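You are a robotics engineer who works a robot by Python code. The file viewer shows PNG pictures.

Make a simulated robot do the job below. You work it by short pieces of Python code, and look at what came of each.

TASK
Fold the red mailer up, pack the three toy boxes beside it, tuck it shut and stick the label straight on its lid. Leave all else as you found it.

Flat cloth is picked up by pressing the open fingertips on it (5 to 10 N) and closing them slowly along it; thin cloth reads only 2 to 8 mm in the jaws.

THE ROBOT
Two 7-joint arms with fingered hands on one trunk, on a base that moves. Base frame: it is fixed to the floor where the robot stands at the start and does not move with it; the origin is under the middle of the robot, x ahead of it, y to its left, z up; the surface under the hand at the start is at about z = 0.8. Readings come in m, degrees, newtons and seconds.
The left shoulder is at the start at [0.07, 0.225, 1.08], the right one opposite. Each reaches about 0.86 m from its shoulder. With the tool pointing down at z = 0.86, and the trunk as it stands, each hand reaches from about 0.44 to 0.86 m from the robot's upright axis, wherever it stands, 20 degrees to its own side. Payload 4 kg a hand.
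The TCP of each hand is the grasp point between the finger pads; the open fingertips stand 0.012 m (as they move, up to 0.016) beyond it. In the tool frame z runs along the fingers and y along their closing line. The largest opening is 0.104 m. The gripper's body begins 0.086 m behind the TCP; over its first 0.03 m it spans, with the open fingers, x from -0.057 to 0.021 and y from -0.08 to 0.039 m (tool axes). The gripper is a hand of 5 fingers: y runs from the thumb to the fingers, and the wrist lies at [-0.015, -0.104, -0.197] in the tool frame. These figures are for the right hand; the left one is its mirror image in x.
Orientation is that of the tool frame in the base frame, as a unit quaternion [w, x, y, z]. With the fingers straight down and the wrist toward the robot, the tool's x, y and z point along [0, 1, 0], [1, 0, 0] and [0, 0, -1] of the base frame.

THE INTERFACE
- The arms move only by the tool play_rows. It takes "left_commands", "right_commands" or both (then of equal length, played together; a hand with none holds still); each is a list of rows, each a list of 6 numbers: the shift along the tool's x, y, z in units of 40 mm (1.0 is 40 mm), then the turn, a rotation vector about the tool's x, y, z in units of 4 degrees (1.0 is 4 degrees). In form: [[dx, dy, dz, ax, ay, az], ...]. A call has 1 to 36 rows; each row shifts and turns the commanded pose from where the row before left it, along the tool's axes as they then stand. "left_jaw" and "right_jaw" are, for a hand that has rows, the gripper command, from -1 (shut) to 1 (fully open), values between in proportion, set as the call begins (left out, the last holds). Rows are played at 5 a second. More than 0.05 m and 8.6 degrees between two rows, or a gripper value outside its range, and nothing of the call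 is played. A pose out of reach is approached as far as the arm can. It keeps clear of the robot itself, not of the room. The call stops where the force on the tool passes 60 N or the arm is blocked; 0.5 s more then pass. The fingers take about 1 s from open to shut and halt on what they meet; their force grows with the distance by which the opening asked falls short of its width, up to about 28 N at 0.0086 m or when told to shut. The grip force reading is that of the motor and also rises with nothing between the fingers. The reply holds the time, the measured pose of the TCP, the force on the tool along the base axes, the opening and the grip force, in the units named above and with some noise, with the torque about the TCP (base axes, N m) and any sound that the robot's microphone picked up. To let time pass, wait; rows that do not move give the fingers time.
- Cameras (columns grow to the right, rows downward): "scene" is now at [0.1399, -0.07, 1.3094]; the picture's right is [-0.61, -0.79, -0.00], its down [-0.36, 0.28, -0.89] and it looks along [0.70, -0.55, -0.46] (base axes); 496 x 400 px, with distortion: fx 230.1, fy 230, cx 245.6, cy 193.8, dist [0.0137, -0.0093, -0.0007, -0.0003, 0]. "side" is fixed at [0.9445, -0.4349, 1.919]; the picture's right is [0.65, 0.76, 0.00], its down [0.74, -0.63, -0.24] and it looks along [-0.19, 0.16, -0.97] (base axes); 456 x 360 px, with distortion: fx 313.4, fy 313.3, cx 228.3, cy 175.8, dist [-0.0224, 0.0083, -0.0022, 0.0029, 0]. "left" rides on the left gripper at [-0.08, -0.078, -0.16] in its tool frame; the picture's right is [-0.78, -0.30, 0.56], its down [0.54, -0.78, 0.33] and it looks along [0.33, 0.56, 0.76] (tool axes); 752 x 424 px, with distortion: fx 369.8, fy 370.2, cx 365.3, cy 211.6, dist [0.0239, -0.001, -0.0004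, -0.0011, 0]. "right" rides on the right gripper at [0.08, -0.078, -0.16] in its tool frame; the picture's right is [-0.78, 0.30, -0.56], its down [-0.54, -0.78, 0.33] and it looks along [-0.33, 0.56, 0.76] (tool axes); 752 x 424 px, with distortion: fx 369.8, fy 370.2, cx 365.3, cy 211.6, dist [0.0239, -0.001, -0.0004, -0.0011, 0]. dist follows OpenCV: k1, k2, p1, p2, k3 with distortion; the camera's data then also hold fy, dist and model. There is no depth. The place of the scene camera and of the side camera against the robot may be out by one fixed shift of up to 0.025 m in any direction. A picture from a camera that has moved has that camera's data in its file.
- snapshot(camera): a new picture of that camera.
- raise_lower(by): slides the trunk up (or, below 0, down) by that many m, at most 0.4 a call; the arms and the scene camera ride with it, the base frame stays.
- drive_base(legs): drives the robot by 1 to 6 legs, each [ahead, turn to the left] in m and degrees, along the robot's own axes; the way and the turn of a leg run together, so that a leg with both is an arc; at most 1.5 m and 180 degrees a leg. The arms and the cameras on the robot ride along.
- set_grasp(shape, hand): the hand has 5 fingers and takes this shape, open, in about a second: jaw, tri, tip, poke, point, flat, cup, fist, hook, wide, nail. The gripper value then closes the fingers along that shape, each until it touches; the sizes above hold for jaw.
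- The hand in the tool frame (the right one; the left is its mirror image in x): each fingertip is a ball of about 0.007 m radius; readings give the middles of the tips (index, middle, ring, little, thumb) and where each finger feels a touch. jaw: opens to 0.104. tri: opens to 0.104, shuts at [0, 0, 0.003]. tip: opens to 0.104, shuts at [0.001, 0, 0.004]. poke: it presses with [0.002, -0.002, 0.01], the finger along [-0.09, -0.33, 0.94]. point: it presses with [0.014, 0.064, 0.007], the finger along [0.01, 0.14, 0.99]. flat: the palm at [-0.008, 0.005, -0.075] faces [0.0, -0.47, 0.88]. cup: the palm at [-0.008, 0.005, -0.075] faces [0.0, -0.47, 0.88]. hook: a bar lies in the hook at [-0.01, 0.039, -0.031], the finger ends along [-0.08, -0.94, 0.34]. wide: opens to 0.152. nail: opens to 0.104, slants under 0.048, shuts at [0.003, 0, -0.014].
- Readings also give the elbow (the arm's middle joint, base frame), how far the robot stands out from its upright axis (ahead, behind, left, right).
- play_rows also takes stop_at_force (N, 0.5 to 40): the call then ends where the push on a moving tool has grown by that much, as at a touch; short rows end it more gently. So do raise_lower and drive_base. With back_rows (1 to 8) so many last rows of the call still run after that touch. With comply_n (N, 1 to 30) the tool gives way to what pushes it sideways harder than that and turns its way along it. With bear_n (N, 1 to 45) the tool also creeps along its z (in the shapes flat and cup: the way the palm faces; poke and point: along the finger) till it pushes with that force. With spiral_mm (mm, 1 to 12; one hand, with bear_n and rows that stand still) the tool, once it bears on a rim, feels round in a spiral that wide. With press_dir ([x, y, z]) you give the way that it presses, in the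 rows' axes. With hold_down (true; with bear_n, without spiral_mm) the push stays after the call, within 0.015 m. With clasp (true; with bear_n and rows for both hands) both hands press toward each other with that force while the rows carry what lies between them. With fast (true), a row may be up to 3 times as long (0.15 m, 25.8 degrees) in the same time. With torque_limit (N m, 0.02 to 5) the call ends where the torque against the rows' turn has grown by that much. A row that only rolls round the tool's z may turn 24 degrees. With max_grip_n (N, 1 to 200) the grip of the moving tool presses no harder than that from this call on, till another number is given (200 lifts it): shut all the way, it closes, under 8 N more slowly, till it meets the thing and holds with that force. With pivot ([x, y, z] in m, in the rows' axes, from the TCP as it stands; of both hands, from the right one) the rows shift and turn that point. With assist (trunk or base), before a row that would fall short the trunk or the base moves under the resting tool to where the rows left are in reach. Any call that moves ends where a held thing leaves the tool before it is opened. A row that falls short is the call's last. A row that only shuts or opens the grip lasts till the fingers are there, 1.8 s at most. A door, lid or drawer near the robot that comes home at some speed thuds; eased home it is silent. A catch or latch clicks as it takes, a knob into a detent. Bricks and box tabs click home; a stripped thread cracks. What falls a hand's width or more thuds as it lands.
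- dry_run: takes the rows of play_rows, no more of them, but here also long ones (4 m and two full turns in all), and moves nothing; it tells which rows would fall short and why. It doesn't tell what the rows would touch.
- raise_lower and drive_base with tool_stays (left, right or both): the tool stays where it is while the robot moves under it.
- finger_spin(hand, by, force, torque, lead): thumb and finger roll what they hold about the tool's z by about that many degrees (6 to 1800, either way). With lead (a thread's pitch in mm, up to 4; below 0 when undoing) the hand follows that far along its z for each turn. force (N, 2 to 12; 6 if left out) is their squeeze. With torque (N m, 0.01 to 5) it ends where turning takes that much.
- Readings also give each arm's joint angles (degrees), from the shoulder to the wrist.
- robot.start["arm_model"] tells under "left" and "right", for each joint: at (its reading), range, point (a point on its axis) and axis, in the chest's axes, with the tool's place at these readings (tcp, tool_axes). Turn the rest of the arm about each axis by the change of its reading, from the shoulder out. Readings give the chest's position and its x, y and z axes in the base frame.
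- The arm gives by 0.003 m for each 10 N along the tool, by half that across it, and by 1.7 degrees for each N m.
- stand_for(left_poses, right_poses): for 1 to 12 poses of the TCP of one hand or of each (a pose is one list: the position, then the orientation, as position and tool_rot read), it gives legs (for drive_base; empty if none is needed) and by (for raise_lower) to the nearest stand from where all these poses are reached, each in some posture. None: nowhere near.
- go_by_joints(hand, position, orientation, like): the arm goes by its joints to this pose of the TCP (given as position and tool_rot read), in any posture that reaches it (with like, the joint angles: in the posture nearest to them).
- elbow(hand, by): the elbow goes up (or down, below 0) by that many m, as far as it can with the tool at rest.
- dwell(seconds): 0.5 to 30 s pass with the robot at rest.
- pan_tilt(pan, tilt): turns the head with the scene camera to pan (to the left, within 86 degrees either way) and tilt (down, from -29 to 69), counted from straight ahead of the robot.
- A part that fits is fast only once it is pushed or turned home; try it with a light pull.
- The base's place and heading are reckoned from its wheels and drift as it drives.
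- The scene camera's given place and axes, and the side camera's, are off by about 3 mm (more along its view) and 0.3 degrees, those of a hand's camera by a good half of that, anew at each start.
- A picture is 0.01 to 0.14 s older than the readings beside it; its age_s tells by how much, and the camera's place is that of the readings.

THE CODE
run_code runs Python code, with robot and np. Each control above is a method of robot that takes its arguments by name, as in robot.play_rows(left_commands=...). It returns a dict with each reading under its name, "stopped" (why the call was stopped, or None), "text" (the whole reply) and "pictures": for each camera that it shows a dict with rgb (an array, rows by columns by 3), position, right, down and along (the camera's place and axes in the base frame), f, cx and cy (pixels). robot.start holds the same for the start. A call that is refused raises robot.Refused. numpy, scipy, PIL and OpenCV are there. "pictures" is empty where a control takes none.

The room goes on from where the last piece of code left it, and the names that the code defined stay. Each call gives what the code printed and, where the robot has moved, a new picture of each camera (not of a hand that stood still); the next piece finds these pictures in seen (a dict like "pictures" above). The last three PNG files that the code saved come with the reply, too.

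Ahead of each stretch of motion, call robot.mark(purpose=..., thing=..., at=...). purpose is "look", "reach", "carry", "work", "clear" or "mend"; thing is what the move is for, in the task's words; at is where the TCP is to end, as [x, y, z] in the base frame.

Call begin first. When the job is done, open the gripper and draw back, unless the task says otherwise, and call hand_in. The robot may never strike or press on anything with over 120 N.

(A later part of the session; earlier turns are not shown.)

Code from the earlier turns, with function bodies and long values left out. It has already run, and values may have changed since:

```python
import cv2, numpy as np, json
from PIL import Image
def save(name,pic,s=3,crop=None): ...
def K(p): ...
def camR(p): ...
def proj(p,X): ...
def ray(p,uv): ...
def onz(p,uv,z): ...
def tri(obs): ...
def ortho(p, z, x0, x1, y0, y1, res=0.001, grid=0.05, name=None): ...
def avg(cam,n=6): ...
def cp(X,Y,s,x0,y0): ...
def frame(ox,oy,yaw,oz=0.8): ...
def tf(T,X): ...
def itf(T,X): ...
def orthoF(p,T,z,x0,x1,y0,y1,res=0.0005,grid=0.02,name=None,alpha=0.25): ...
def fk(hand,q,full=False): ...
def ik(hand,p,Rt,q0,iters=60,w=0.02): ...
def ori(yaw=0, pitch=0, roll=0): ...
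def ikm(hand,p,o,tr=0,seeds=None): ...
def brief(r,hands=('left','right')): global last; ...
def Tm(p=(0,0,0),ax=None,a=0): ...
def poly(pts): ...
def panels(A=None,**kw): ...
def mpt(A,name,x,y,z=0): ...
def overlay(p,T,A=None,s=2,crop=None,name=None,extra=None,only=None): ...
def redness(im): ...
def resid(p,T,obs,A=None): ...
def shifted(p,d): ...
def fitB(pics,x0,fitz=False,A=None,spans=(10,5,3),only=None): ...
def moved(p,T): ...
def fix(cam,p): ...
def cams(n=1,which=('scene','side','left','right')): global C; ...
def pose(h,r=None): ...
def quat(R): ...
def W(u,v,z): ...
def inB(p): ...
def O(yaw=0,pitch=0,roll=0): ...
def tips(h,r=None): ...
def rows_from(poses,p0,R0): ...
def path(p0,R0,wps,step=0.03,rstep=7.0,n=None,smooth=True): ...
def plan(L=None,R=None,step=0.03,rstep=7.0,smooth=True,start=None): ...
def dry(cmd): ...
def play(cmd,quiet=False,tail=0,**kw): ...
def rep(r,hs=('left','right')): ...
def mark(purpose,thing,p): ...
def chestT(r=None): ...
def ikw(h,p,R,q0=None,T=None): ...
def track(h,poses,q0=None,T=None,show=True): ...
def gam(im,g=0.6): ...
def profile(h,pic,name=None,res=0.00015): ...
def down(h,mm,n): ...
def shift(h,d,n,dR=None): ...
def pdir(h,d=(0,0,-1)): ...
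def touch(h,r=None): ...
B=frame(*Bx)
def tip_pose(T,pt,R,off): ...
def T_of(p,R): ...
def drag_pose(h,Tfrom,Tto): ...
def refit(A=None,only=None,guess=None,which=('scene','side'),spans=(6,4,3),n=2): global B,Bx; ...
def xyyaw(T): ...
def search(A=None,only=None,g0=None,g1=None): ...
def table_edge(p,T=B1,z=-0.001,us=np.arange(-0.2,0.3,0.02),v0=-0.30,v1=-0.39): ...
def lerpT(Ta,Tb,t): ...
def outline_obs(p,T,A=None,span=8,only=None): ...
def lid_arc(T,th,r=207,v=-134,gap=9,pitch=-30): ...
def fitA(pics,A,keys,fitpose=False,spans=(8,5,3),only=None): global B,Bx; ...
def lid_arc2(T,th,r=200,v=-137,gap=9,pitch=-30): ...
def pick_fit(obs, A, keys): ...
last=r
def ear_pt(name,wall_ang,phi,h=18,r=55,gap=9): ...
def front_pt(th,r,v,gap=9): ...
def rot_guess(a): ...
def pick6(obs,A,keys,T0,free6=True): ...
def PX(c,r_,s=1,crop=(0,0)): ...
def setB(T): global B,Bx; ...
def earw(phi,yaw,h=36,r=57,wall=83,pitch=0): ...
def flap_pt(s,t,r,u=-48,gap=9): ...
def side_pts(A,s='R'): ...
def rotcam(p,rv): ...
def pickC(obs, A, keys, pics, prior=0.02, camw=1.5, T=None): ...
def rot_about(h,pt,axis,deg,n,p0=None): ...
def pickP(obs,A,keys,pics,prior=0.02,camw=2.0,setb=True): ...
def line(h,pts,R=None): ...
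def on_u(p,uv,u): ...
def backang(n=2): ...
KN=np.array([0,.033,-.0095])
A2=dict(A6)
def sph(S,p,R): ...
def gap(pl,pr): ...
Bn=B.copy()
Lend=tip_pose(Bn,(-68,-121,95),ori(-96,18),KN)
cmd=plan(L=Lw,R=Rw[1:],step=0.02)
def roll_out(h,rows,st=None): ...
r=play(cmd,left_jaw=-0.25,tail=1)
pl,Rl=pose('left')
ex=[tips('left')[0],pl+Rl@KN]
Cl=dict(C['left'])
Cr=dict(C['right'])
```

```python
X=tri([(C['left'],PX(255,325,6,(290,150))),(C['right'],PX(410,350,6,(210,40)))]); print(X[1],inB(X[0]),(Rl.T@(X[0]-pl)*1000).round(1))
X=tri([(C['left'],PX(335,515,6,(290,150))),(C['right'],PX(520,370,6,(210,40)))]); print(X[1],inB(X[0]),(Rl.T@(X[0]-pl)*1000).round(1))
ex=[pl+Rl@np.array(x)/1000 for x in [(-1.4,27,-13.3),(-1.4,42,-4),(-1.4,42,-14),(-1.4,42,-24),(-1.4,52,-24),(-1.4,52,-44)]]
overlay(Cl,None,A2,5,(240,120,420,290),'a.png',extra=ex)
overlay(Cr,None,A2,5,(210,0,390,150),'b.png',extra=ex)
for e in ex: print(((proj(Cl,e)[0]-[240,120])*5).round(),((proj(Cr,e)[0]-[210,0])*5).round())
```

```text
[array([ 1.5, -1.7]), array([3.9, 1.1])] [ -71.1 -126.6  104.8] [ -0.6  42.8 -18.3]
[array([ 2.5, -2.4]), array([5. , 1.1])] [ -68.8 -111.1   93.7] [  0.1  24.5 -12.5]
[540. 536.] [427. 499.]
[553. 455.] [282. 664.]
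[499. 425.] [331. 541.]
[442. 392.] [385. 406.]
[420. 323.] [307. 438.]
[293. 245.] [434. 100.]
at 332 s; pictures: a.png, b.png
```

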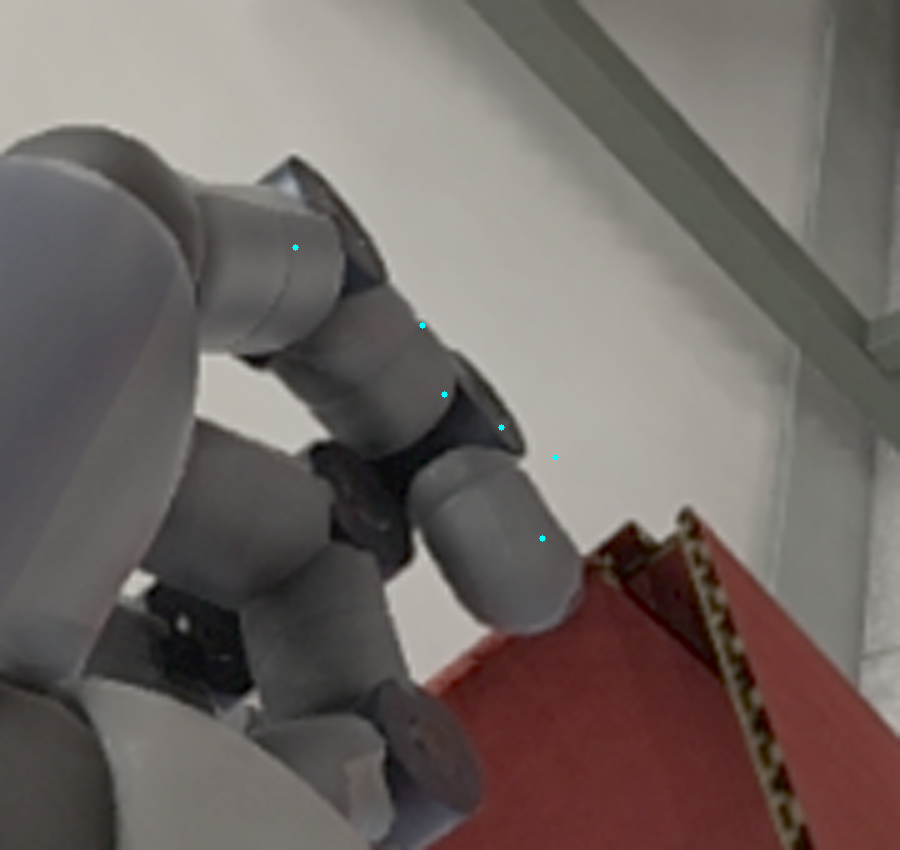

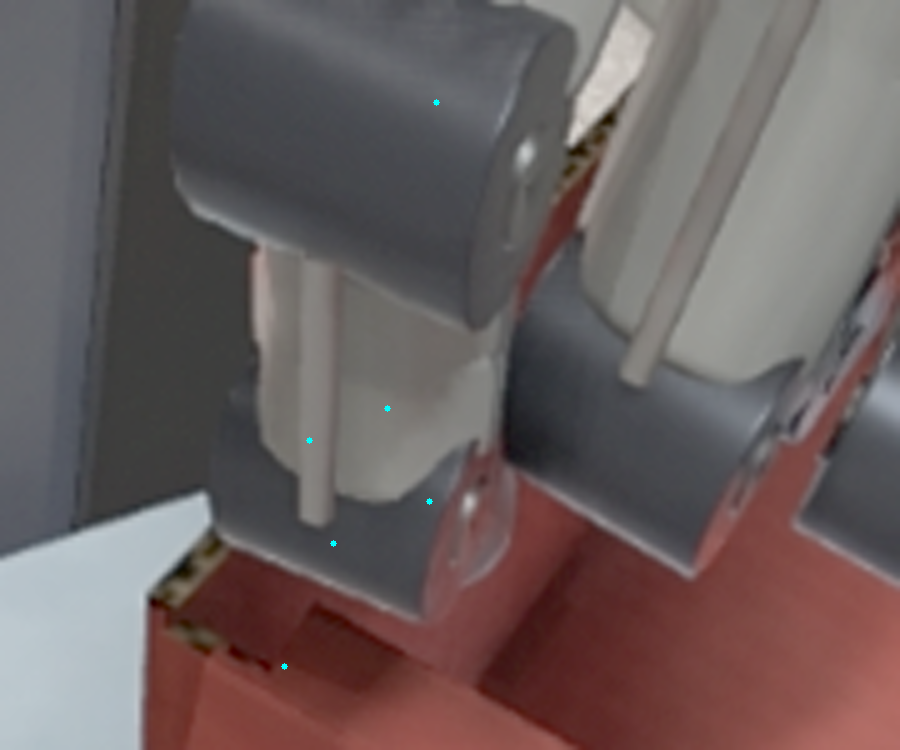

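```python
IT=np.array(last['left_fingertips'][0])
tgt=tip_pose(B,(-67,-118,93),ori(-96,12),IT)
print(gap(tgt,pose('right')))
mark('work','top of the right side wall of the mailer',tgt[0]-[0,0,0.004])
cmd=plan(L=[tgt],step=0.01,rstep=4)
r=play(cmd,max_grip_n=200)
def pdir(h,d=(0,0,-1)):
    return [float(x) for x in pose(h)[1].T@(B[:3,:3]@np.array(d,float))]
r=robot.play_rows(left_commands=[[0]*6]*7,bear_n=22,press_dir=pdir('left'),hold_down=True)
rep(r); print(r['left_fingertips'])
cams(2,('left','right'))
save('a.png',gam(C['left']['rgb'],0.55),5,(270,130,450,300)); save('b.png',gam(C['right']['rgb'],0.55),4,(200,30,480,260))
```

```text
(np.float64(10.0), (np.int64(5), np.int64(0)))
t 332.6 stopped: None base [0.1768, -0.5999, 8.3] chest z 1.2418
  > right_touch: [[0.0062, 0.0091, 0.0022], [-0.01, 0.0084, 0.0023], -, -, [-0.0009, -0.001, 0.0019]]
  > left joints allow a turn about the tool's z of: [60.0, -10.0]
  > stops so far: 1, the hardest at 64 N
  left tcp [-62.4 -94.6  74.6] F [-0.2  0.4  0. ] w 0.0383 g 0.1 idx [ -66.3 -118.1   93.1] thumb [-60.9 -65.   83.8] q [ 43 -10 -84  89  25 -54  23] elb [ 86. 330. 204.]
t 334.5 stopped: None base [0.1768, -0.5999, 8.3] chest z 1.2416
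  > left_mean force: [0.06, 2.51, 13.75]
  > left_still pressing with: 22
  > left_touch: [[-0.0049, 0.0229, -0.0095], -, -, -, -]
  > right_mean force: [0.46, -0.63, 0.32]
  > right_touch: [[0.0071, 0.0082, 0.0023], [-0.0108, 0.0074, 0.002], -, -, [-0.0009, -0.0023, 0.0017]]
  > left joints allow a turn about the tool's z of: [60.0, -10.0]
  > the left forearm leant on something, up to 20 N
  > stops so far: 1, the hardest at 64 N
  left tcp [-65.3 -98.9  68.7] F [ 2.7  5.5 23.5] w 0.0383 g 0.0 idx [ -69.1 -118.8   90.3] thumb [-62.9 -69.2  75.5] q [ 42  -9 -85  88  24 -50  23] elb [ 85. 336. 202.]
  right tcp [  -9.9 -124.4   17. ] F [-0.  -2.7  0.3] w 0.0107 g 11.9 idx [ -17.6 -112.1   16.4] thumb [ -10.1 -131.7   15. ] q [  29   48  -39   81   93 -102  -93] elb [-240. -190.  244.]
[[-0.0017, 0.0248, -0.016], [0.0095, -0.0034, -0.047], [0.025, -0.007, -0.0548], [0.0367, -0.0083, -0.0606], [-0.001, -0.0273, -0.0139]]
at 334 s; pictures: scene, left, side, a.png, b.png
```

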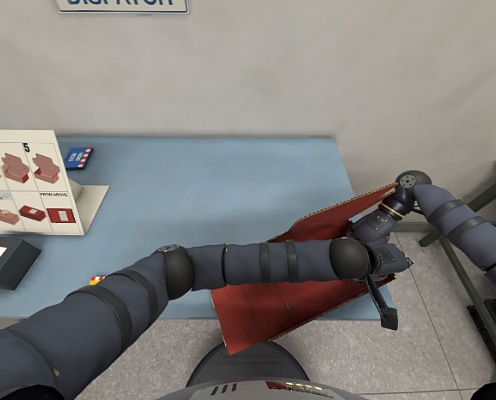

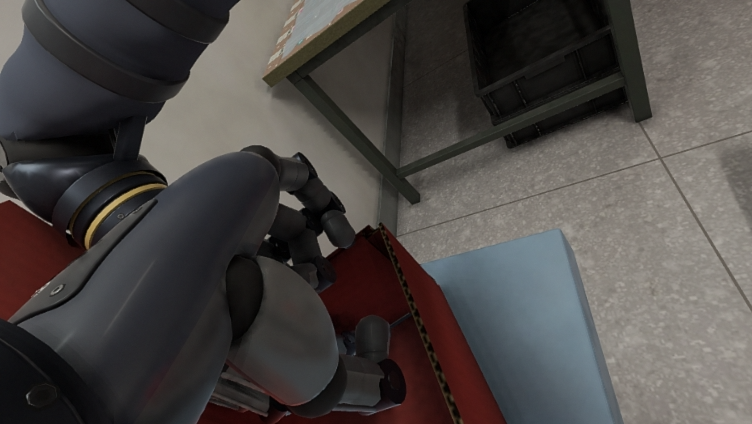

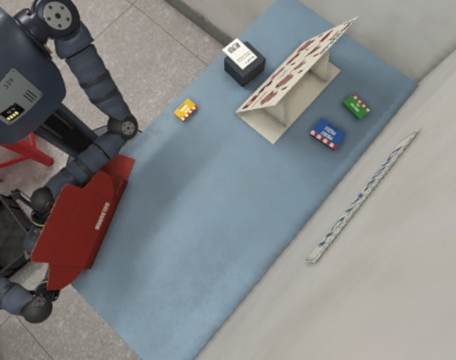

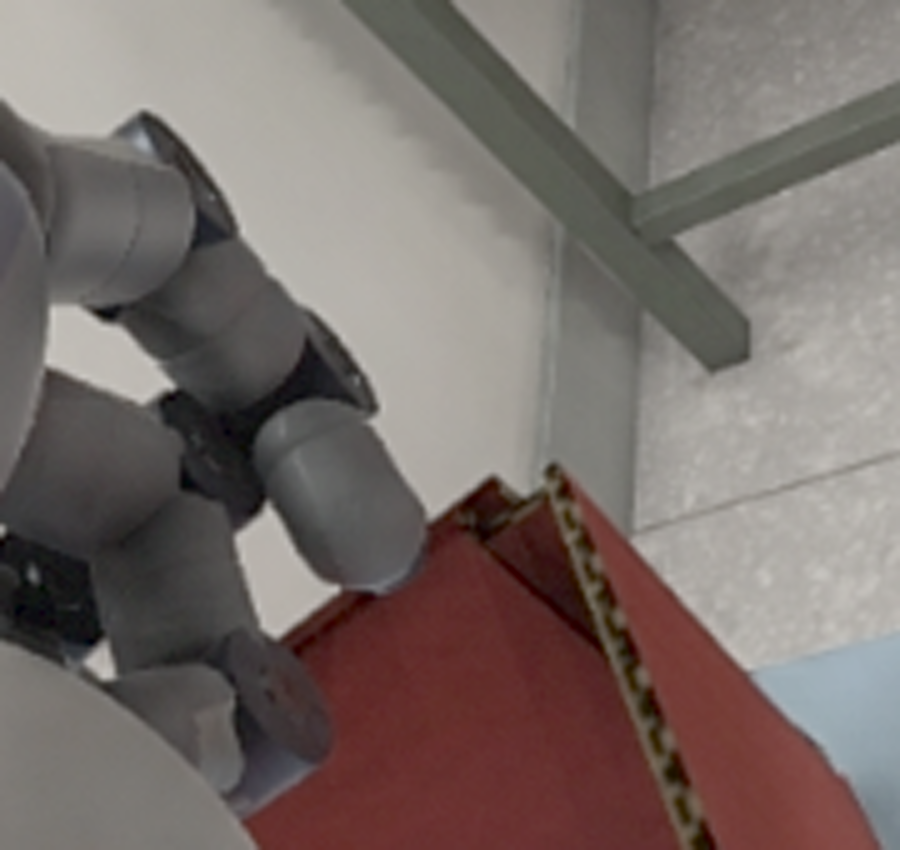

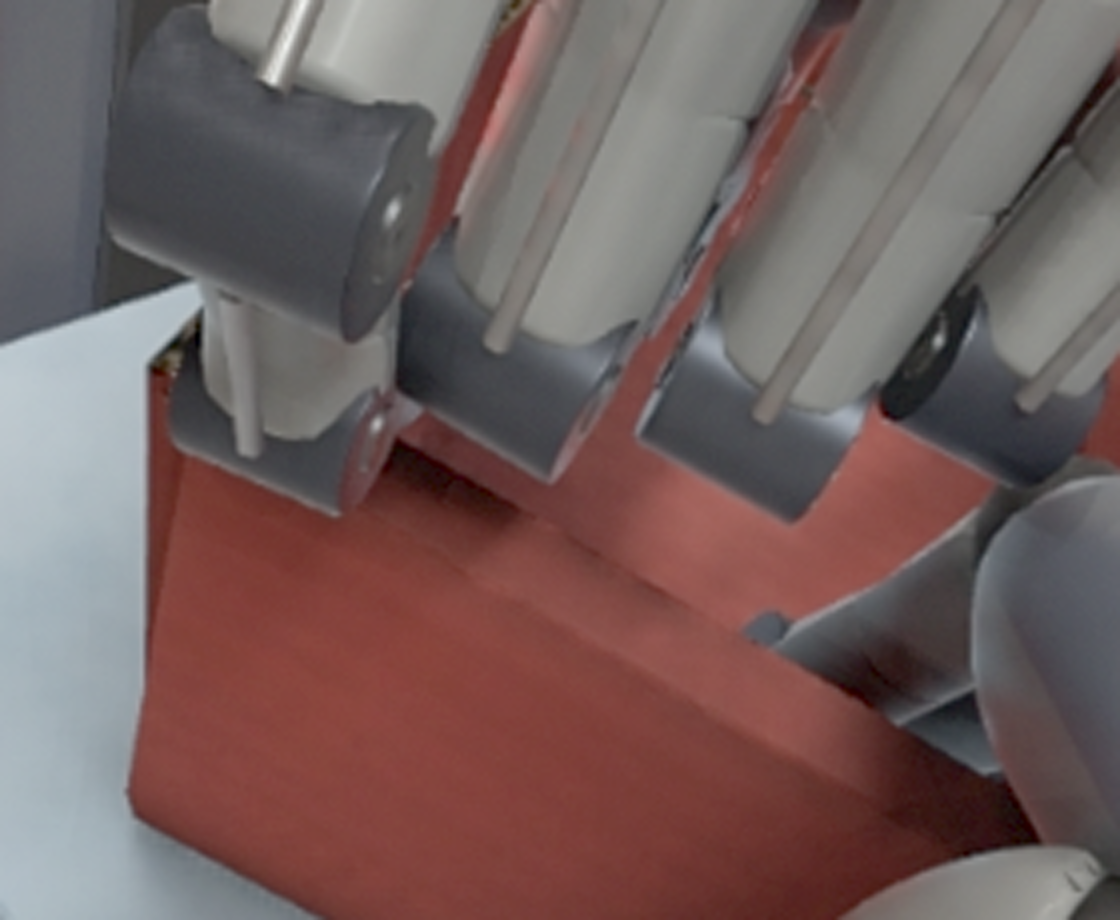

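```python
cams(4)
Cl=dict(C['left']); Cl['rgb']=gam(C['left']['rgb'],0.45)
save('a.png',Cl,7,(300,270,440,390))
overlay(Cl,B,A2,7,(300,270,440,390),'b.png',only=['base','iR'])
save('c.png',gam(C['scene']['rgb'],0.7),4,(180,150,460,370))
print(last['text'][-600:])
```

```text
.0108, 0.0074, 0.002], -, -, [-0.0009, -0.0023, 0.0017]]
right_joint angles: [28.8, 47.6, -38.6, 80.9, 93.3, -102.2, -92.9]
right_elbow: [0.4412, -1.0247, 1.0446]
left joints allow a turn about the tool's z of: [60.0, -10.0]
the left forearm leant on something, up to 20 N
trunk travel left (down, up): [-0.736, 0.204]
robot x, y, heading: [0.1768, -0.5999, 8.3]
stands out: [0.546, 0.27, 0.308, 0.537]
chest position: [0.1786, -0.5995, 1.2416]
chest axes: [[0.9894, 0.1453, 0.0026], [-0.1453, 0.9894, -0.0009], [-0.0027, 0.0005, 1.0]]
head pan, tilt: [0.0, 52.1]
stops so far: 1, the hardest at 64 N
at 334 s; pictures: a.png, b.png, c.png
```

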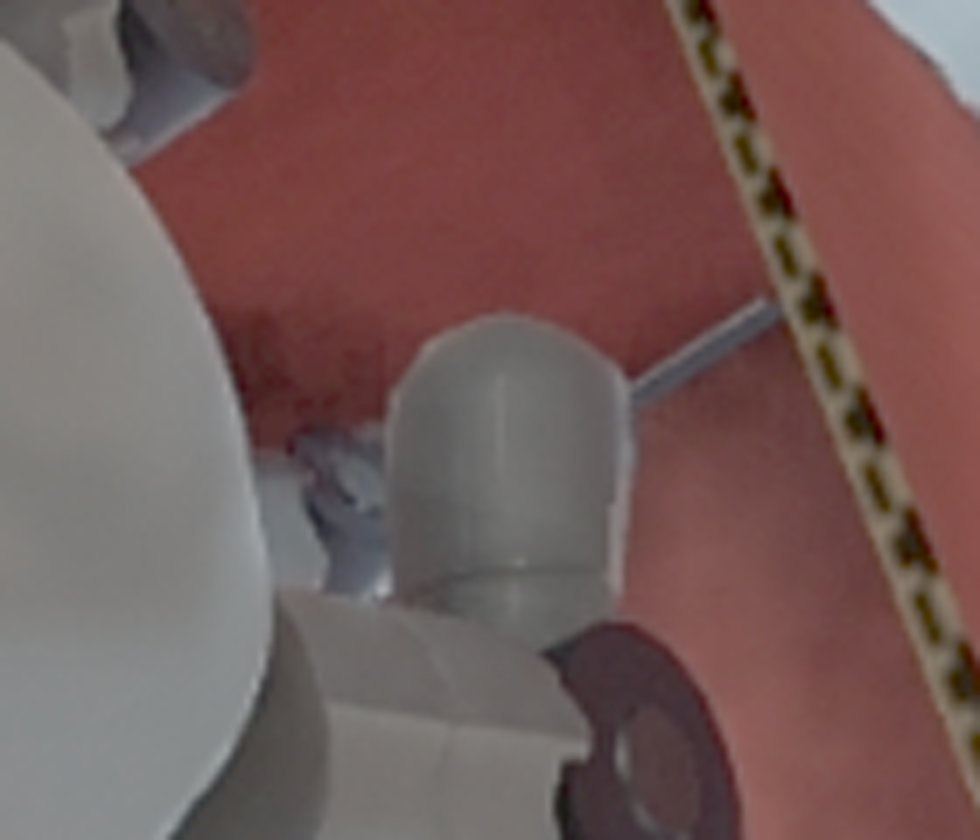

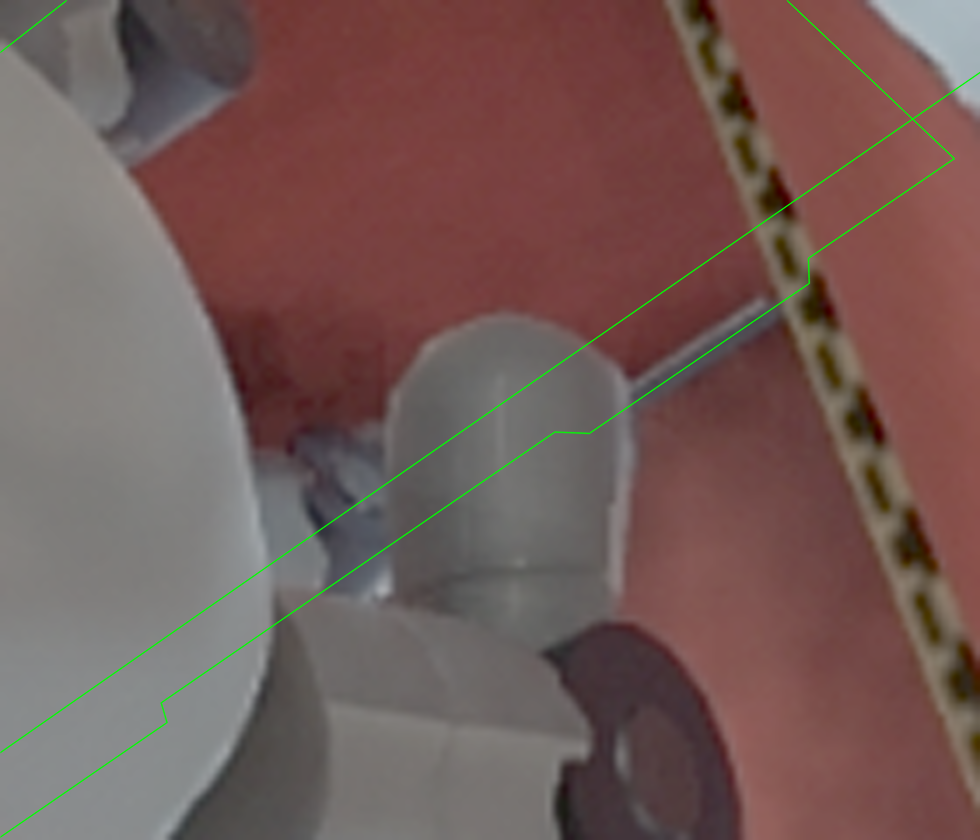

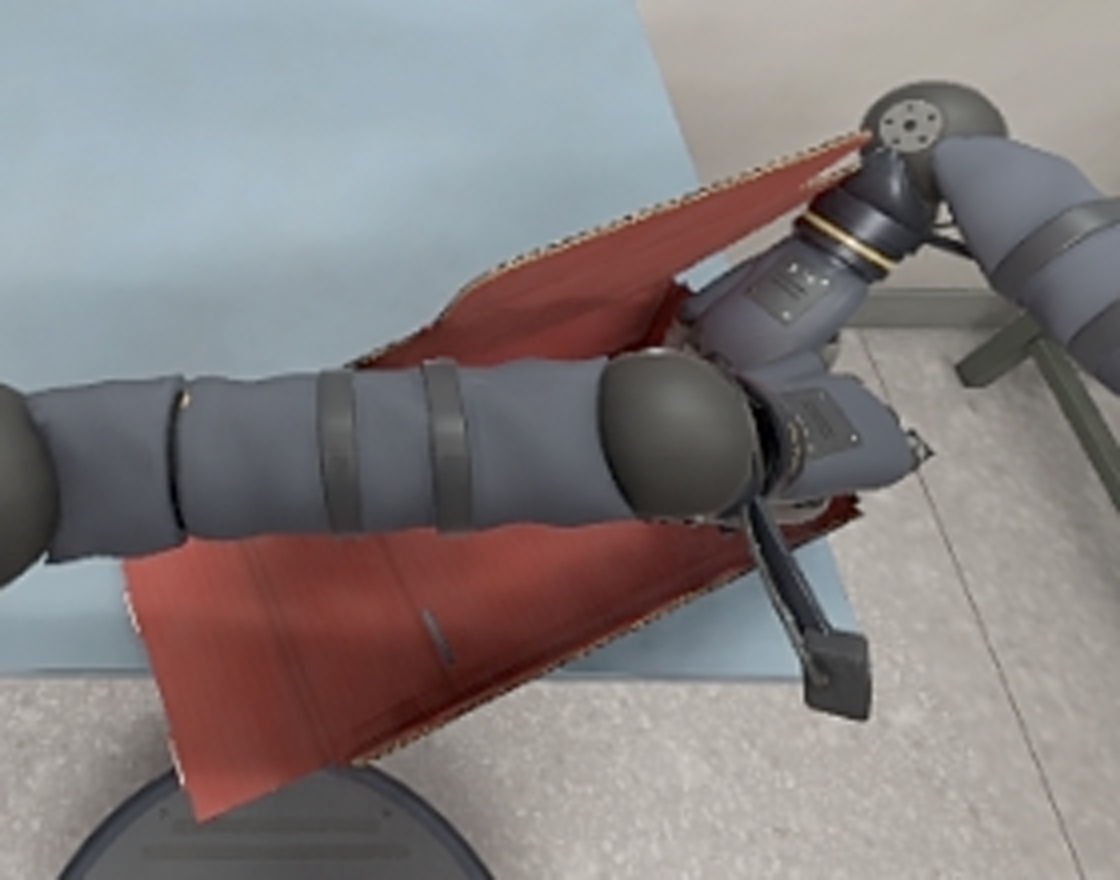

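```python
cams(8,('left','right','scene','side'))
Cl=dict(C['left']); Cl['rgb']=gam(C['left']['rgb'],0.45)
save('a.png',Cl,14,(345,210,410,270))
overlay(C['scene'],B,A2,4,(180,150,460,370),'b.png',only=['lid','tuck','dL','dR','back'])
overlay(C['side'],B,A2,6,(0,140,160,320),'c.png',only=['lid','tuck','dL','dR','back','iL'])
def onplane(pic,uv,axis,val):
    o=inB(np.array(pic['position'])); d=B[:3,:3].T@ray(pic,uv); t=(val-o[axis])/d[axis]; return (o+t*d).round(1)
print(inB(C['left']['position']),inB(C['right']['position']))
```

```text
[-129.5   23.2  205. ] [ -44.  -216.2  186.6]
at 334 s; pictures: a.png, b.png, c.png
```

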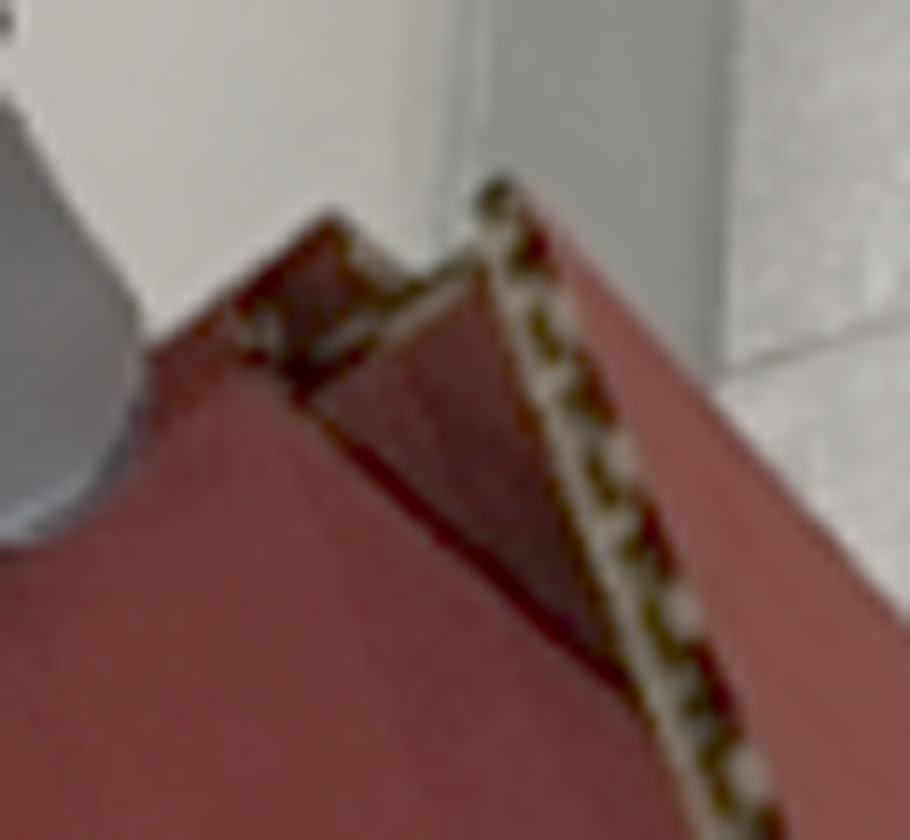

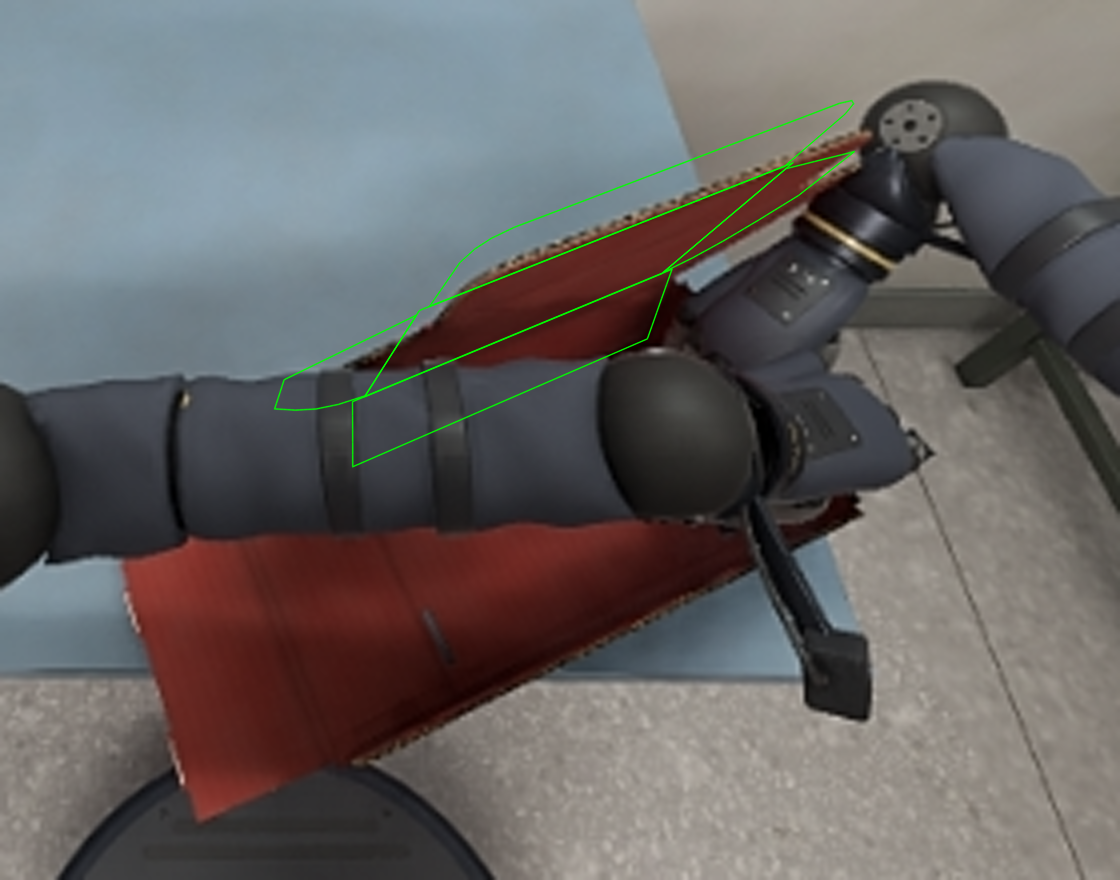

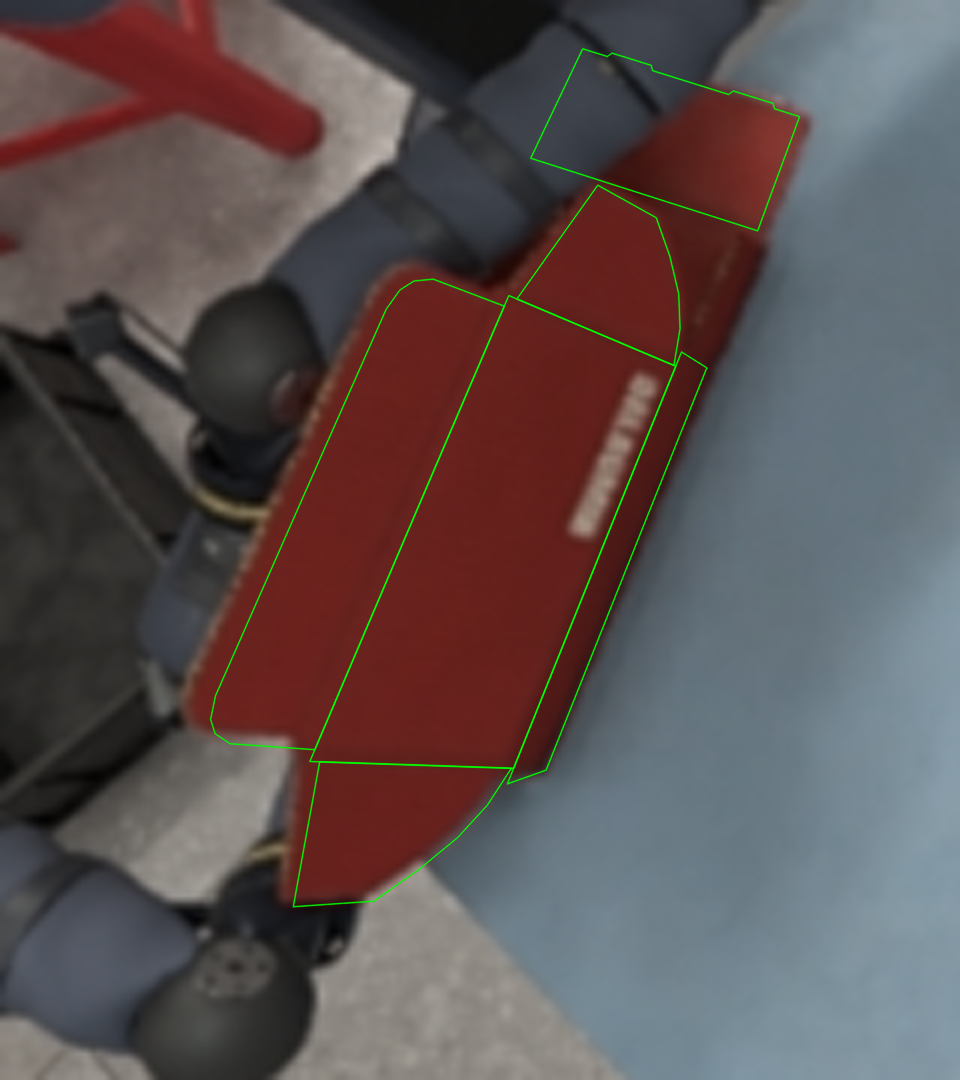

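```python
pl,Rl=pose('left'); wr=inB(pl+Rl@np.array([0.015,-0.104,-0.197])); el=inB(last['left_elbow']); print(wr,el)
for a in (100.5,104,108):
    A=dict(A2,back=83,lid=a-83); T,pg=panels(A)['dL']; X=tf(T,pg)*1000
    P=np.concatenate([np.linspace(X[i],X[(i+1)%len(X)],10) for i in range(len(X))])
    d=(el-wr)/np.linalg.norm(el-wr); V=(P-wr)-np.outer((P-wr)@d,d); k=np.linalg.norm(V,axis=1).argmin(); print(a,P[k].round(),V[k].round(),np.linalg.norm(V[k]).round())
for nm,px in [('outer corner',(335,215)),('spine in',(235,310)),('inner wall edge',(300,400)),('inner wall edge2',(635,700)),('ear top',(480,255)),('front corner',(497,185))]:
    uv=PX(*px,14,(345,210)); print(nm,onplane(C['left'],uv,0,-76.5),onplane(C['left'],uv,0,-80.5),onplane(C['left'],uv,1,-124),onplane(C['left'],uv,1,-118))
```

```text
[-31.9  47.1 234.2] [ 85.1 336.3 202.5]
100.5 [ 66. 182. 203.] [ 36. -16. -15.] 42.0
104 [ 58. 182. 201.] [ 30. -14. -17.] 37.0
108 [ 50. 182. 199.] [ 22. -11. -19.] 32.0
outer corner [ -76.5 -125.9   77.4] [ -80.5 -114.6   87. ] [ -77.2 -124.    79. ] [ -79.3 -118.    84.2]
spine in [ -76.5 -111.3   89.3] [ -80.5 -101.2   98. ] [ -71.5 -124.    78.4] [ -73.9 -118.    83.5]
inner wall edge [ -76.5 -108.4   86.6] [-80.5 -98.5  95.5] [ -70.2 -124.    72.5] [ -72.6 -118.    77.9]
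inner wall edge2 [ -76.5 -105.4   67. ] [-80.5 -95.7  77.5] [ -68.8 -124.    47.1] [ -71.3 -118.    53.6]
ear top [ -76.5 -133.6   64.2] [ -80.5 -121.7   74.8] [ -79.7 -124.    72.8] [ -81.8 -118.    78.2]
front corner [ -76.5 -142.4   58.9] [ -80.5 -129.9   69.9] [ -82.4 -124.    75.1] [ -84.3 -118.    80.4]
at 334 s; pictures: none, as the robot has not moved
```

```python
P=fix('left',avg('left',16))
save('a.png',gam(P['rgb'],0.45),20,(378,295,425,340))
# rectify the plane v=-119 (inner wall face) and the floor
def rect(pic,f,U,V,s=12):
    uu,vv=np.meshgrid(np.arange(U[0],U[1],1/s),np.arange(V[1],V[0],-1/s)); X=np.array([W(*f(a,b)) for a,b in zip(uu.ravel(),vv.ravel())]) if False else tf(B,np.stack(f(uu.ravel(),vv.ravel()),1)/1000)
    uv=proj(pic,X).reshape(*uu.shape,2).astype(np.float32); return cv2.remap(np.asarray(pic['rgb']),uv[...,0],uv[...,1],cv2.INTER_CUBIC)
im=rect(P,lambda a,b:(a,np.full_like(a,-119.),b),(-70,-10),(-15,25),14)
Image.fromarray(gam(im,0.45)).save('b.png')
col=im[:,int(22*14):int(30*14)].mean(1)
for i in range(0,len(col),7):
    z=25-i/14
    if -6<z<9: print(round(z,1),col[i].round())
```

```text
8.5 [38.  9.  9.]
8.0 [37.  9.  9.]
7.5 [37.  9.  9.]
7.0 [36.  8.  8.]
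6.5 [35.  8.  8.]
6.0 [34.  8.  8.]
5.5 [34.  8.  8.]
5.0 [33.  8.  8.]
4.5 [32.  7.  7.]
4.0 [32.  7.  7.]
3.5 [31.  7.  7.]
3.0 [30.  7.  7.]
2.5 [28.  6.  6.]
2.0 [26.  6.  6.]
1.5 [25.  6.  7.]
1.0 [27. 12. 12.]
0.5 [34. 22. 22.]
0.0 [41. 32. 33.]
-0.5 [41. 35. 36.]
-1.0 [32. 28. 31.]
-1.5 [22. 20. 23.]
-2.0 [17. 16. 20.]
-2.5 [17. 16. 20.]
-3.0 [18. 17. 21.]
-3.5 [19. 16. 19.]
-4.0 [19. 13. 15.]
-4.5 [18.  9. 11.]
-5.0 [19.  7.  8.]
-5.5 [20.  6.  7.]
at 334 s; pictures: a.png, b.png
```

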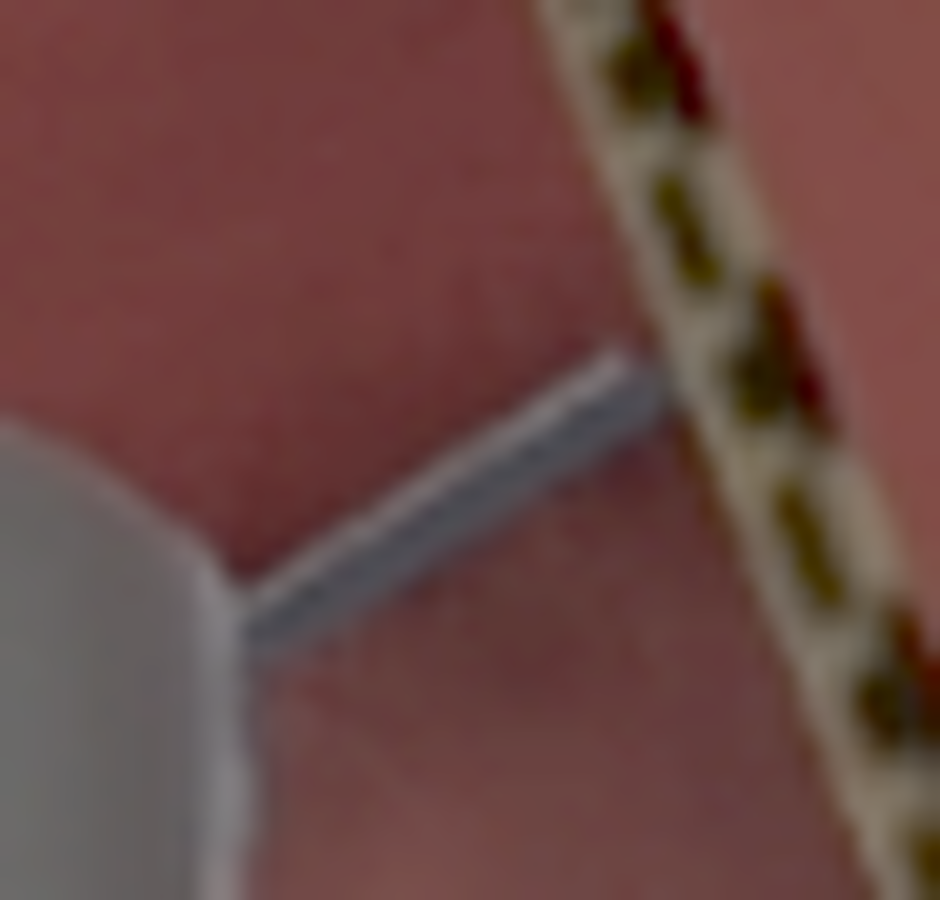

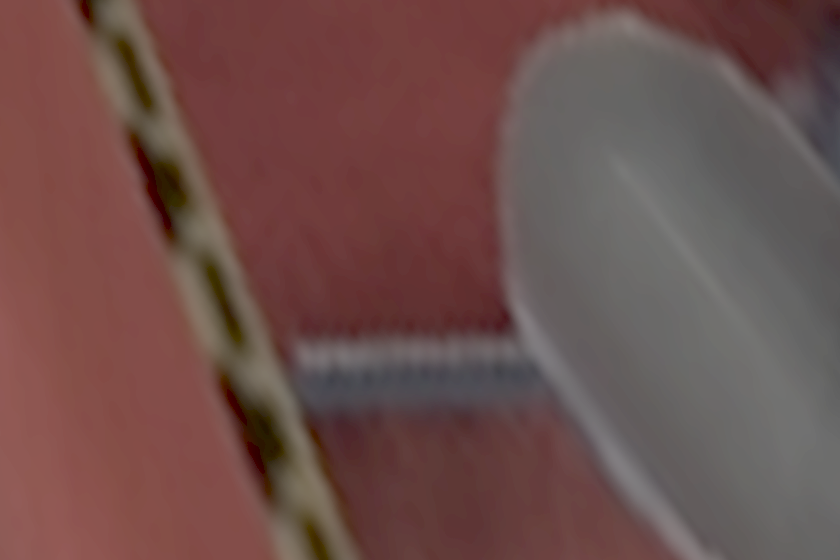

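```python
print([ (j['range']) for j in robot.start['arm_model']['left']['joints']] if 'joints' in robot.start['arm_model']['left'] else robot.start['arm_model']['left'])
cor=np.array([54,182,200.])
def fore(h,p,R,T=None,q=None):
    T=chestT() if T is None else T
    q,e1,e2=ikw(h,p,R,q if q is not None else last[h+'_joint angles'],T); el=inB(tf(T,fk(h,q,True)[2][3])); wr=inB(p+R@np.array([0.015 if h=='left' else -0.015,-0.104,-0.197]))
    return q,e1,el,wr
def segd(x,a,b):
    d=b-a; t=np.clip((x-a)@d/(d@d),0,1); return np.linalg.norm(a+t*d-x)
pl,Rl=pose('left')
for dz in (0,0.04,0.08,0.12):
    T=chestT().copy(); T[2,3]+=dz
    q,e,el,wr=fore('left',pl,Rl,T); q2,e2,el2,wr2=fore('right',*pose('right'),T)
    print(dz,q.round(),round(e*1000,1),el.round(),round(segd(cor,wr,el)),'| R',q2.round(),round(e2*1000,1))
```

```text
{'at': [117.9, 1.77, -83.45, 82.65, -99.87, 94.99, -100.09], 'range': [[-66.0, 170.0], [-23.0, 147.0], [-147.0, 147.0], [2.0, 144.0], [-164.0, 164.0], [-115.0, 115.0], [-172.0, 172.0]], 'point': [[0.0699, 0.1552, 0.0], [0.0699, 0.2252, 0.0], [0.1573, 0.2283, 0.0463], [0.3608, 0.2156, 0.1567], [0.387, 0.1215, 0.183], [0.4054, -0.0853, 0.2198], [0.4385, -0.0853, 0.1759]], 'axis': [[0.0, -1.0, 0.0002], [-0.4681, 0.0002, 0.8837], [-0.8832, -0.031, -0.4679], [0.4682, -0.1142, -0.8762], [-0.087, 0.9808, -0.1743], [0.7861, 0.1751, 0.5928], [-0.6021, -0.0001, 0.7985]], 'slides': [False, False, False, False, False, False, False], 'tcp': [0.5099, -0.1003, 0.0226], 'tool_axes': [[0.0, 1.0, 0.0001], [1.0, 0.0, 0.0003], [0.0003, 0.0001, -1.0]]}
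0 [ 41. -10. -84.  88.  24. -51.  22.] 0.0 [ 79. 336. 199.] 36 | R [ 39.  53. -58.  81. 103. -93. -94.] 0.0
0.04 [ 37.  -9. -85.  82.  22. -45.  19.] 0.0 [ 64. 343. 225.] 50 | R [ 36.  50. -57.  75. 100. -91. -98.] 0.0
0.08 [ 34. -10. -85.  76.  20. -39.  17.] 0.0 [ 49. 347. 255.] 65 | R [  34.   45.  -56.   67.   97.  -90. -103.] 0.0
0.12 [ 31. -11. -86.  69.  20. -33.  15.] 0.0 [ 35. 346. 288.] 81 | R [  33.   40.  -55.   58.   94.  -89. -109.] 0.0
at 334 s; pictures: none, as the robot has not moved
```

```python
mark('work','top of the right side wall of the mailer',pose('left')[0]-[0,0,0.003])
r=robot.raise_lower(by=0.06,tool_stays='both'); rep(r)
r=robot.play_rows(right_commands=[[0]*6],max_grip_n=6); rep(r)
```

```text
t 336.1 stopped: None base [0.1768, -0.5999, 8.2] chest z 1.2998
  > left_still pressing with: 22
  > left_touch: [[-0.0046, 0.0277, -0.0072], -, -, -, -]
  > right_touch: [[0.0065, 0.0082, 0.0031], [-0.0107, 0.0083, 0.0018], -, -, [0.0005, -0.0014, 0.002]]
  > the left forearm leant on something, up to 14 N
  > stops so far: 1, the hardest at 64 N
  left tcp [-65.3 -97.3  69.5] F [-0.4  5.5 27.1] w 0.0413 g 0.1 idx [ -69.1 -121.1   89.3] thumb [-62.3 -66.7  75.8] q [ 38  -9 -87  80  21 -42  21] elb [ 67. 344. 244.]
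  right tcp [ -10.5 -124.5   17.8] F [-2.2  2.  -0.5] w 0.0104 g 12.2 idx [ -18.2 -112.3   17.3] thumb [ -10.6 -131.8   15.8] q [  28   43  -42   72   89  -98 -100] elb [-232. -179.  287.]
t 336.9 stopped: None base [0.1768, -0.5999, 8.2] chest z 1.2999
  > left_mean force: [-2.02, 2.94, 24.31]
  > left_still pressing with: 22
  > left_touch: [[-0.0039, 0.0267, -0.0063], -, -, -, -]
  > right_mean force: [-2.33, 1.35, -0.14]
  > right_touch: [[0.0062, 0.0079, 0.0032], [-0.0095, 0.008, 0.0026], -, [-0.042, 0.0058, -0.012], [0.0004, -0.0007, 0.0026]]
  > right joints allow a turn about the tool's z of: [140.0, -90.0]
  > stops so far: 1, the hardest at 64 N
  left tcp [-65.8 -97.4  70.3] F [ 0.4  2.3 21. ] w 0.0399 g 0.1 idx [ -69.6 -121.6   89.2] thumb [-62.7 -66.8  76.9] q [ 38  -9 -87  80  21 -42  21] elb [ 69. 343. 245.]
  right tcp [ -10.2 -124.8   18.1] F [-0.8  2.6  0.4] w 0.01 g 6.7 idx [ -18.  -112.6   17.6] thumb [ -10.3 -132.1   16.1] q [  28   43  -42   72   89  -98 -100] elb [-228. -177.  287.]
at 337 s; pictures: scene, side
```

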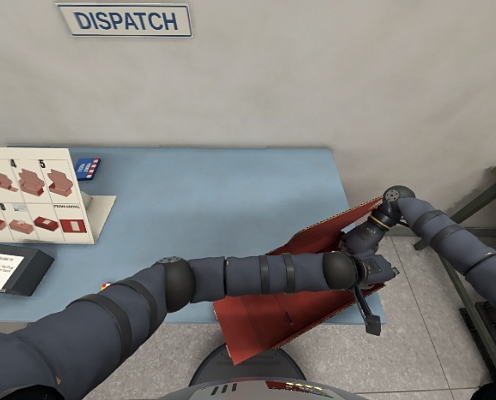

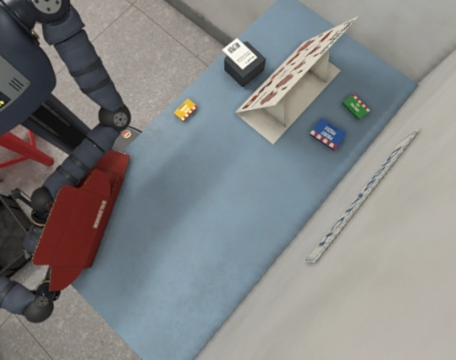

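```python
cams(8,('left','right'))
P=C['left']
save('a.png',gam(P['rgb'],0.45),8,(310,190,410,290))
save('b.png',gam(C['right']['rgb'],0.55),4,(200,30,480,260))
def slotview(P,name,v=-119.,U=(-70,-10)):
    im=rect(P,lambda a,b:(a,np.full_like(a,v),b),U,(-15,25),14); Image.fromarray(gam(im,0.45)).save(name); return im
im=slotview(P,'c.png')
col=im[:,int(24*14):int(32*14)].mean(1)
print([(round(25-i/14,1),int(col[i][1])) for i in range(0,len(col),7) if -7<25-i/14<5])
```

```text
[(4.5, 7), (4.0, 7), (3.5, 6), (3.0, 6), (2.5, 6), (2.0, 5), (1.5, 4), (1.0, 7), (0.5, 15), (0.0, 26), (-0.5, 31), (-1.0, 27), (-1.5, 19), (-2.0, 15), (-2.5, 15), (-3.0, 15), (-3.5, 13), (-4.0, 11), (-4.5, 10), (-5.0, 10), (-5.5, 10), (-6.0, 10), (-6.5, 11)]
at 337 s; pictures: a.png, b.png, c.png
```

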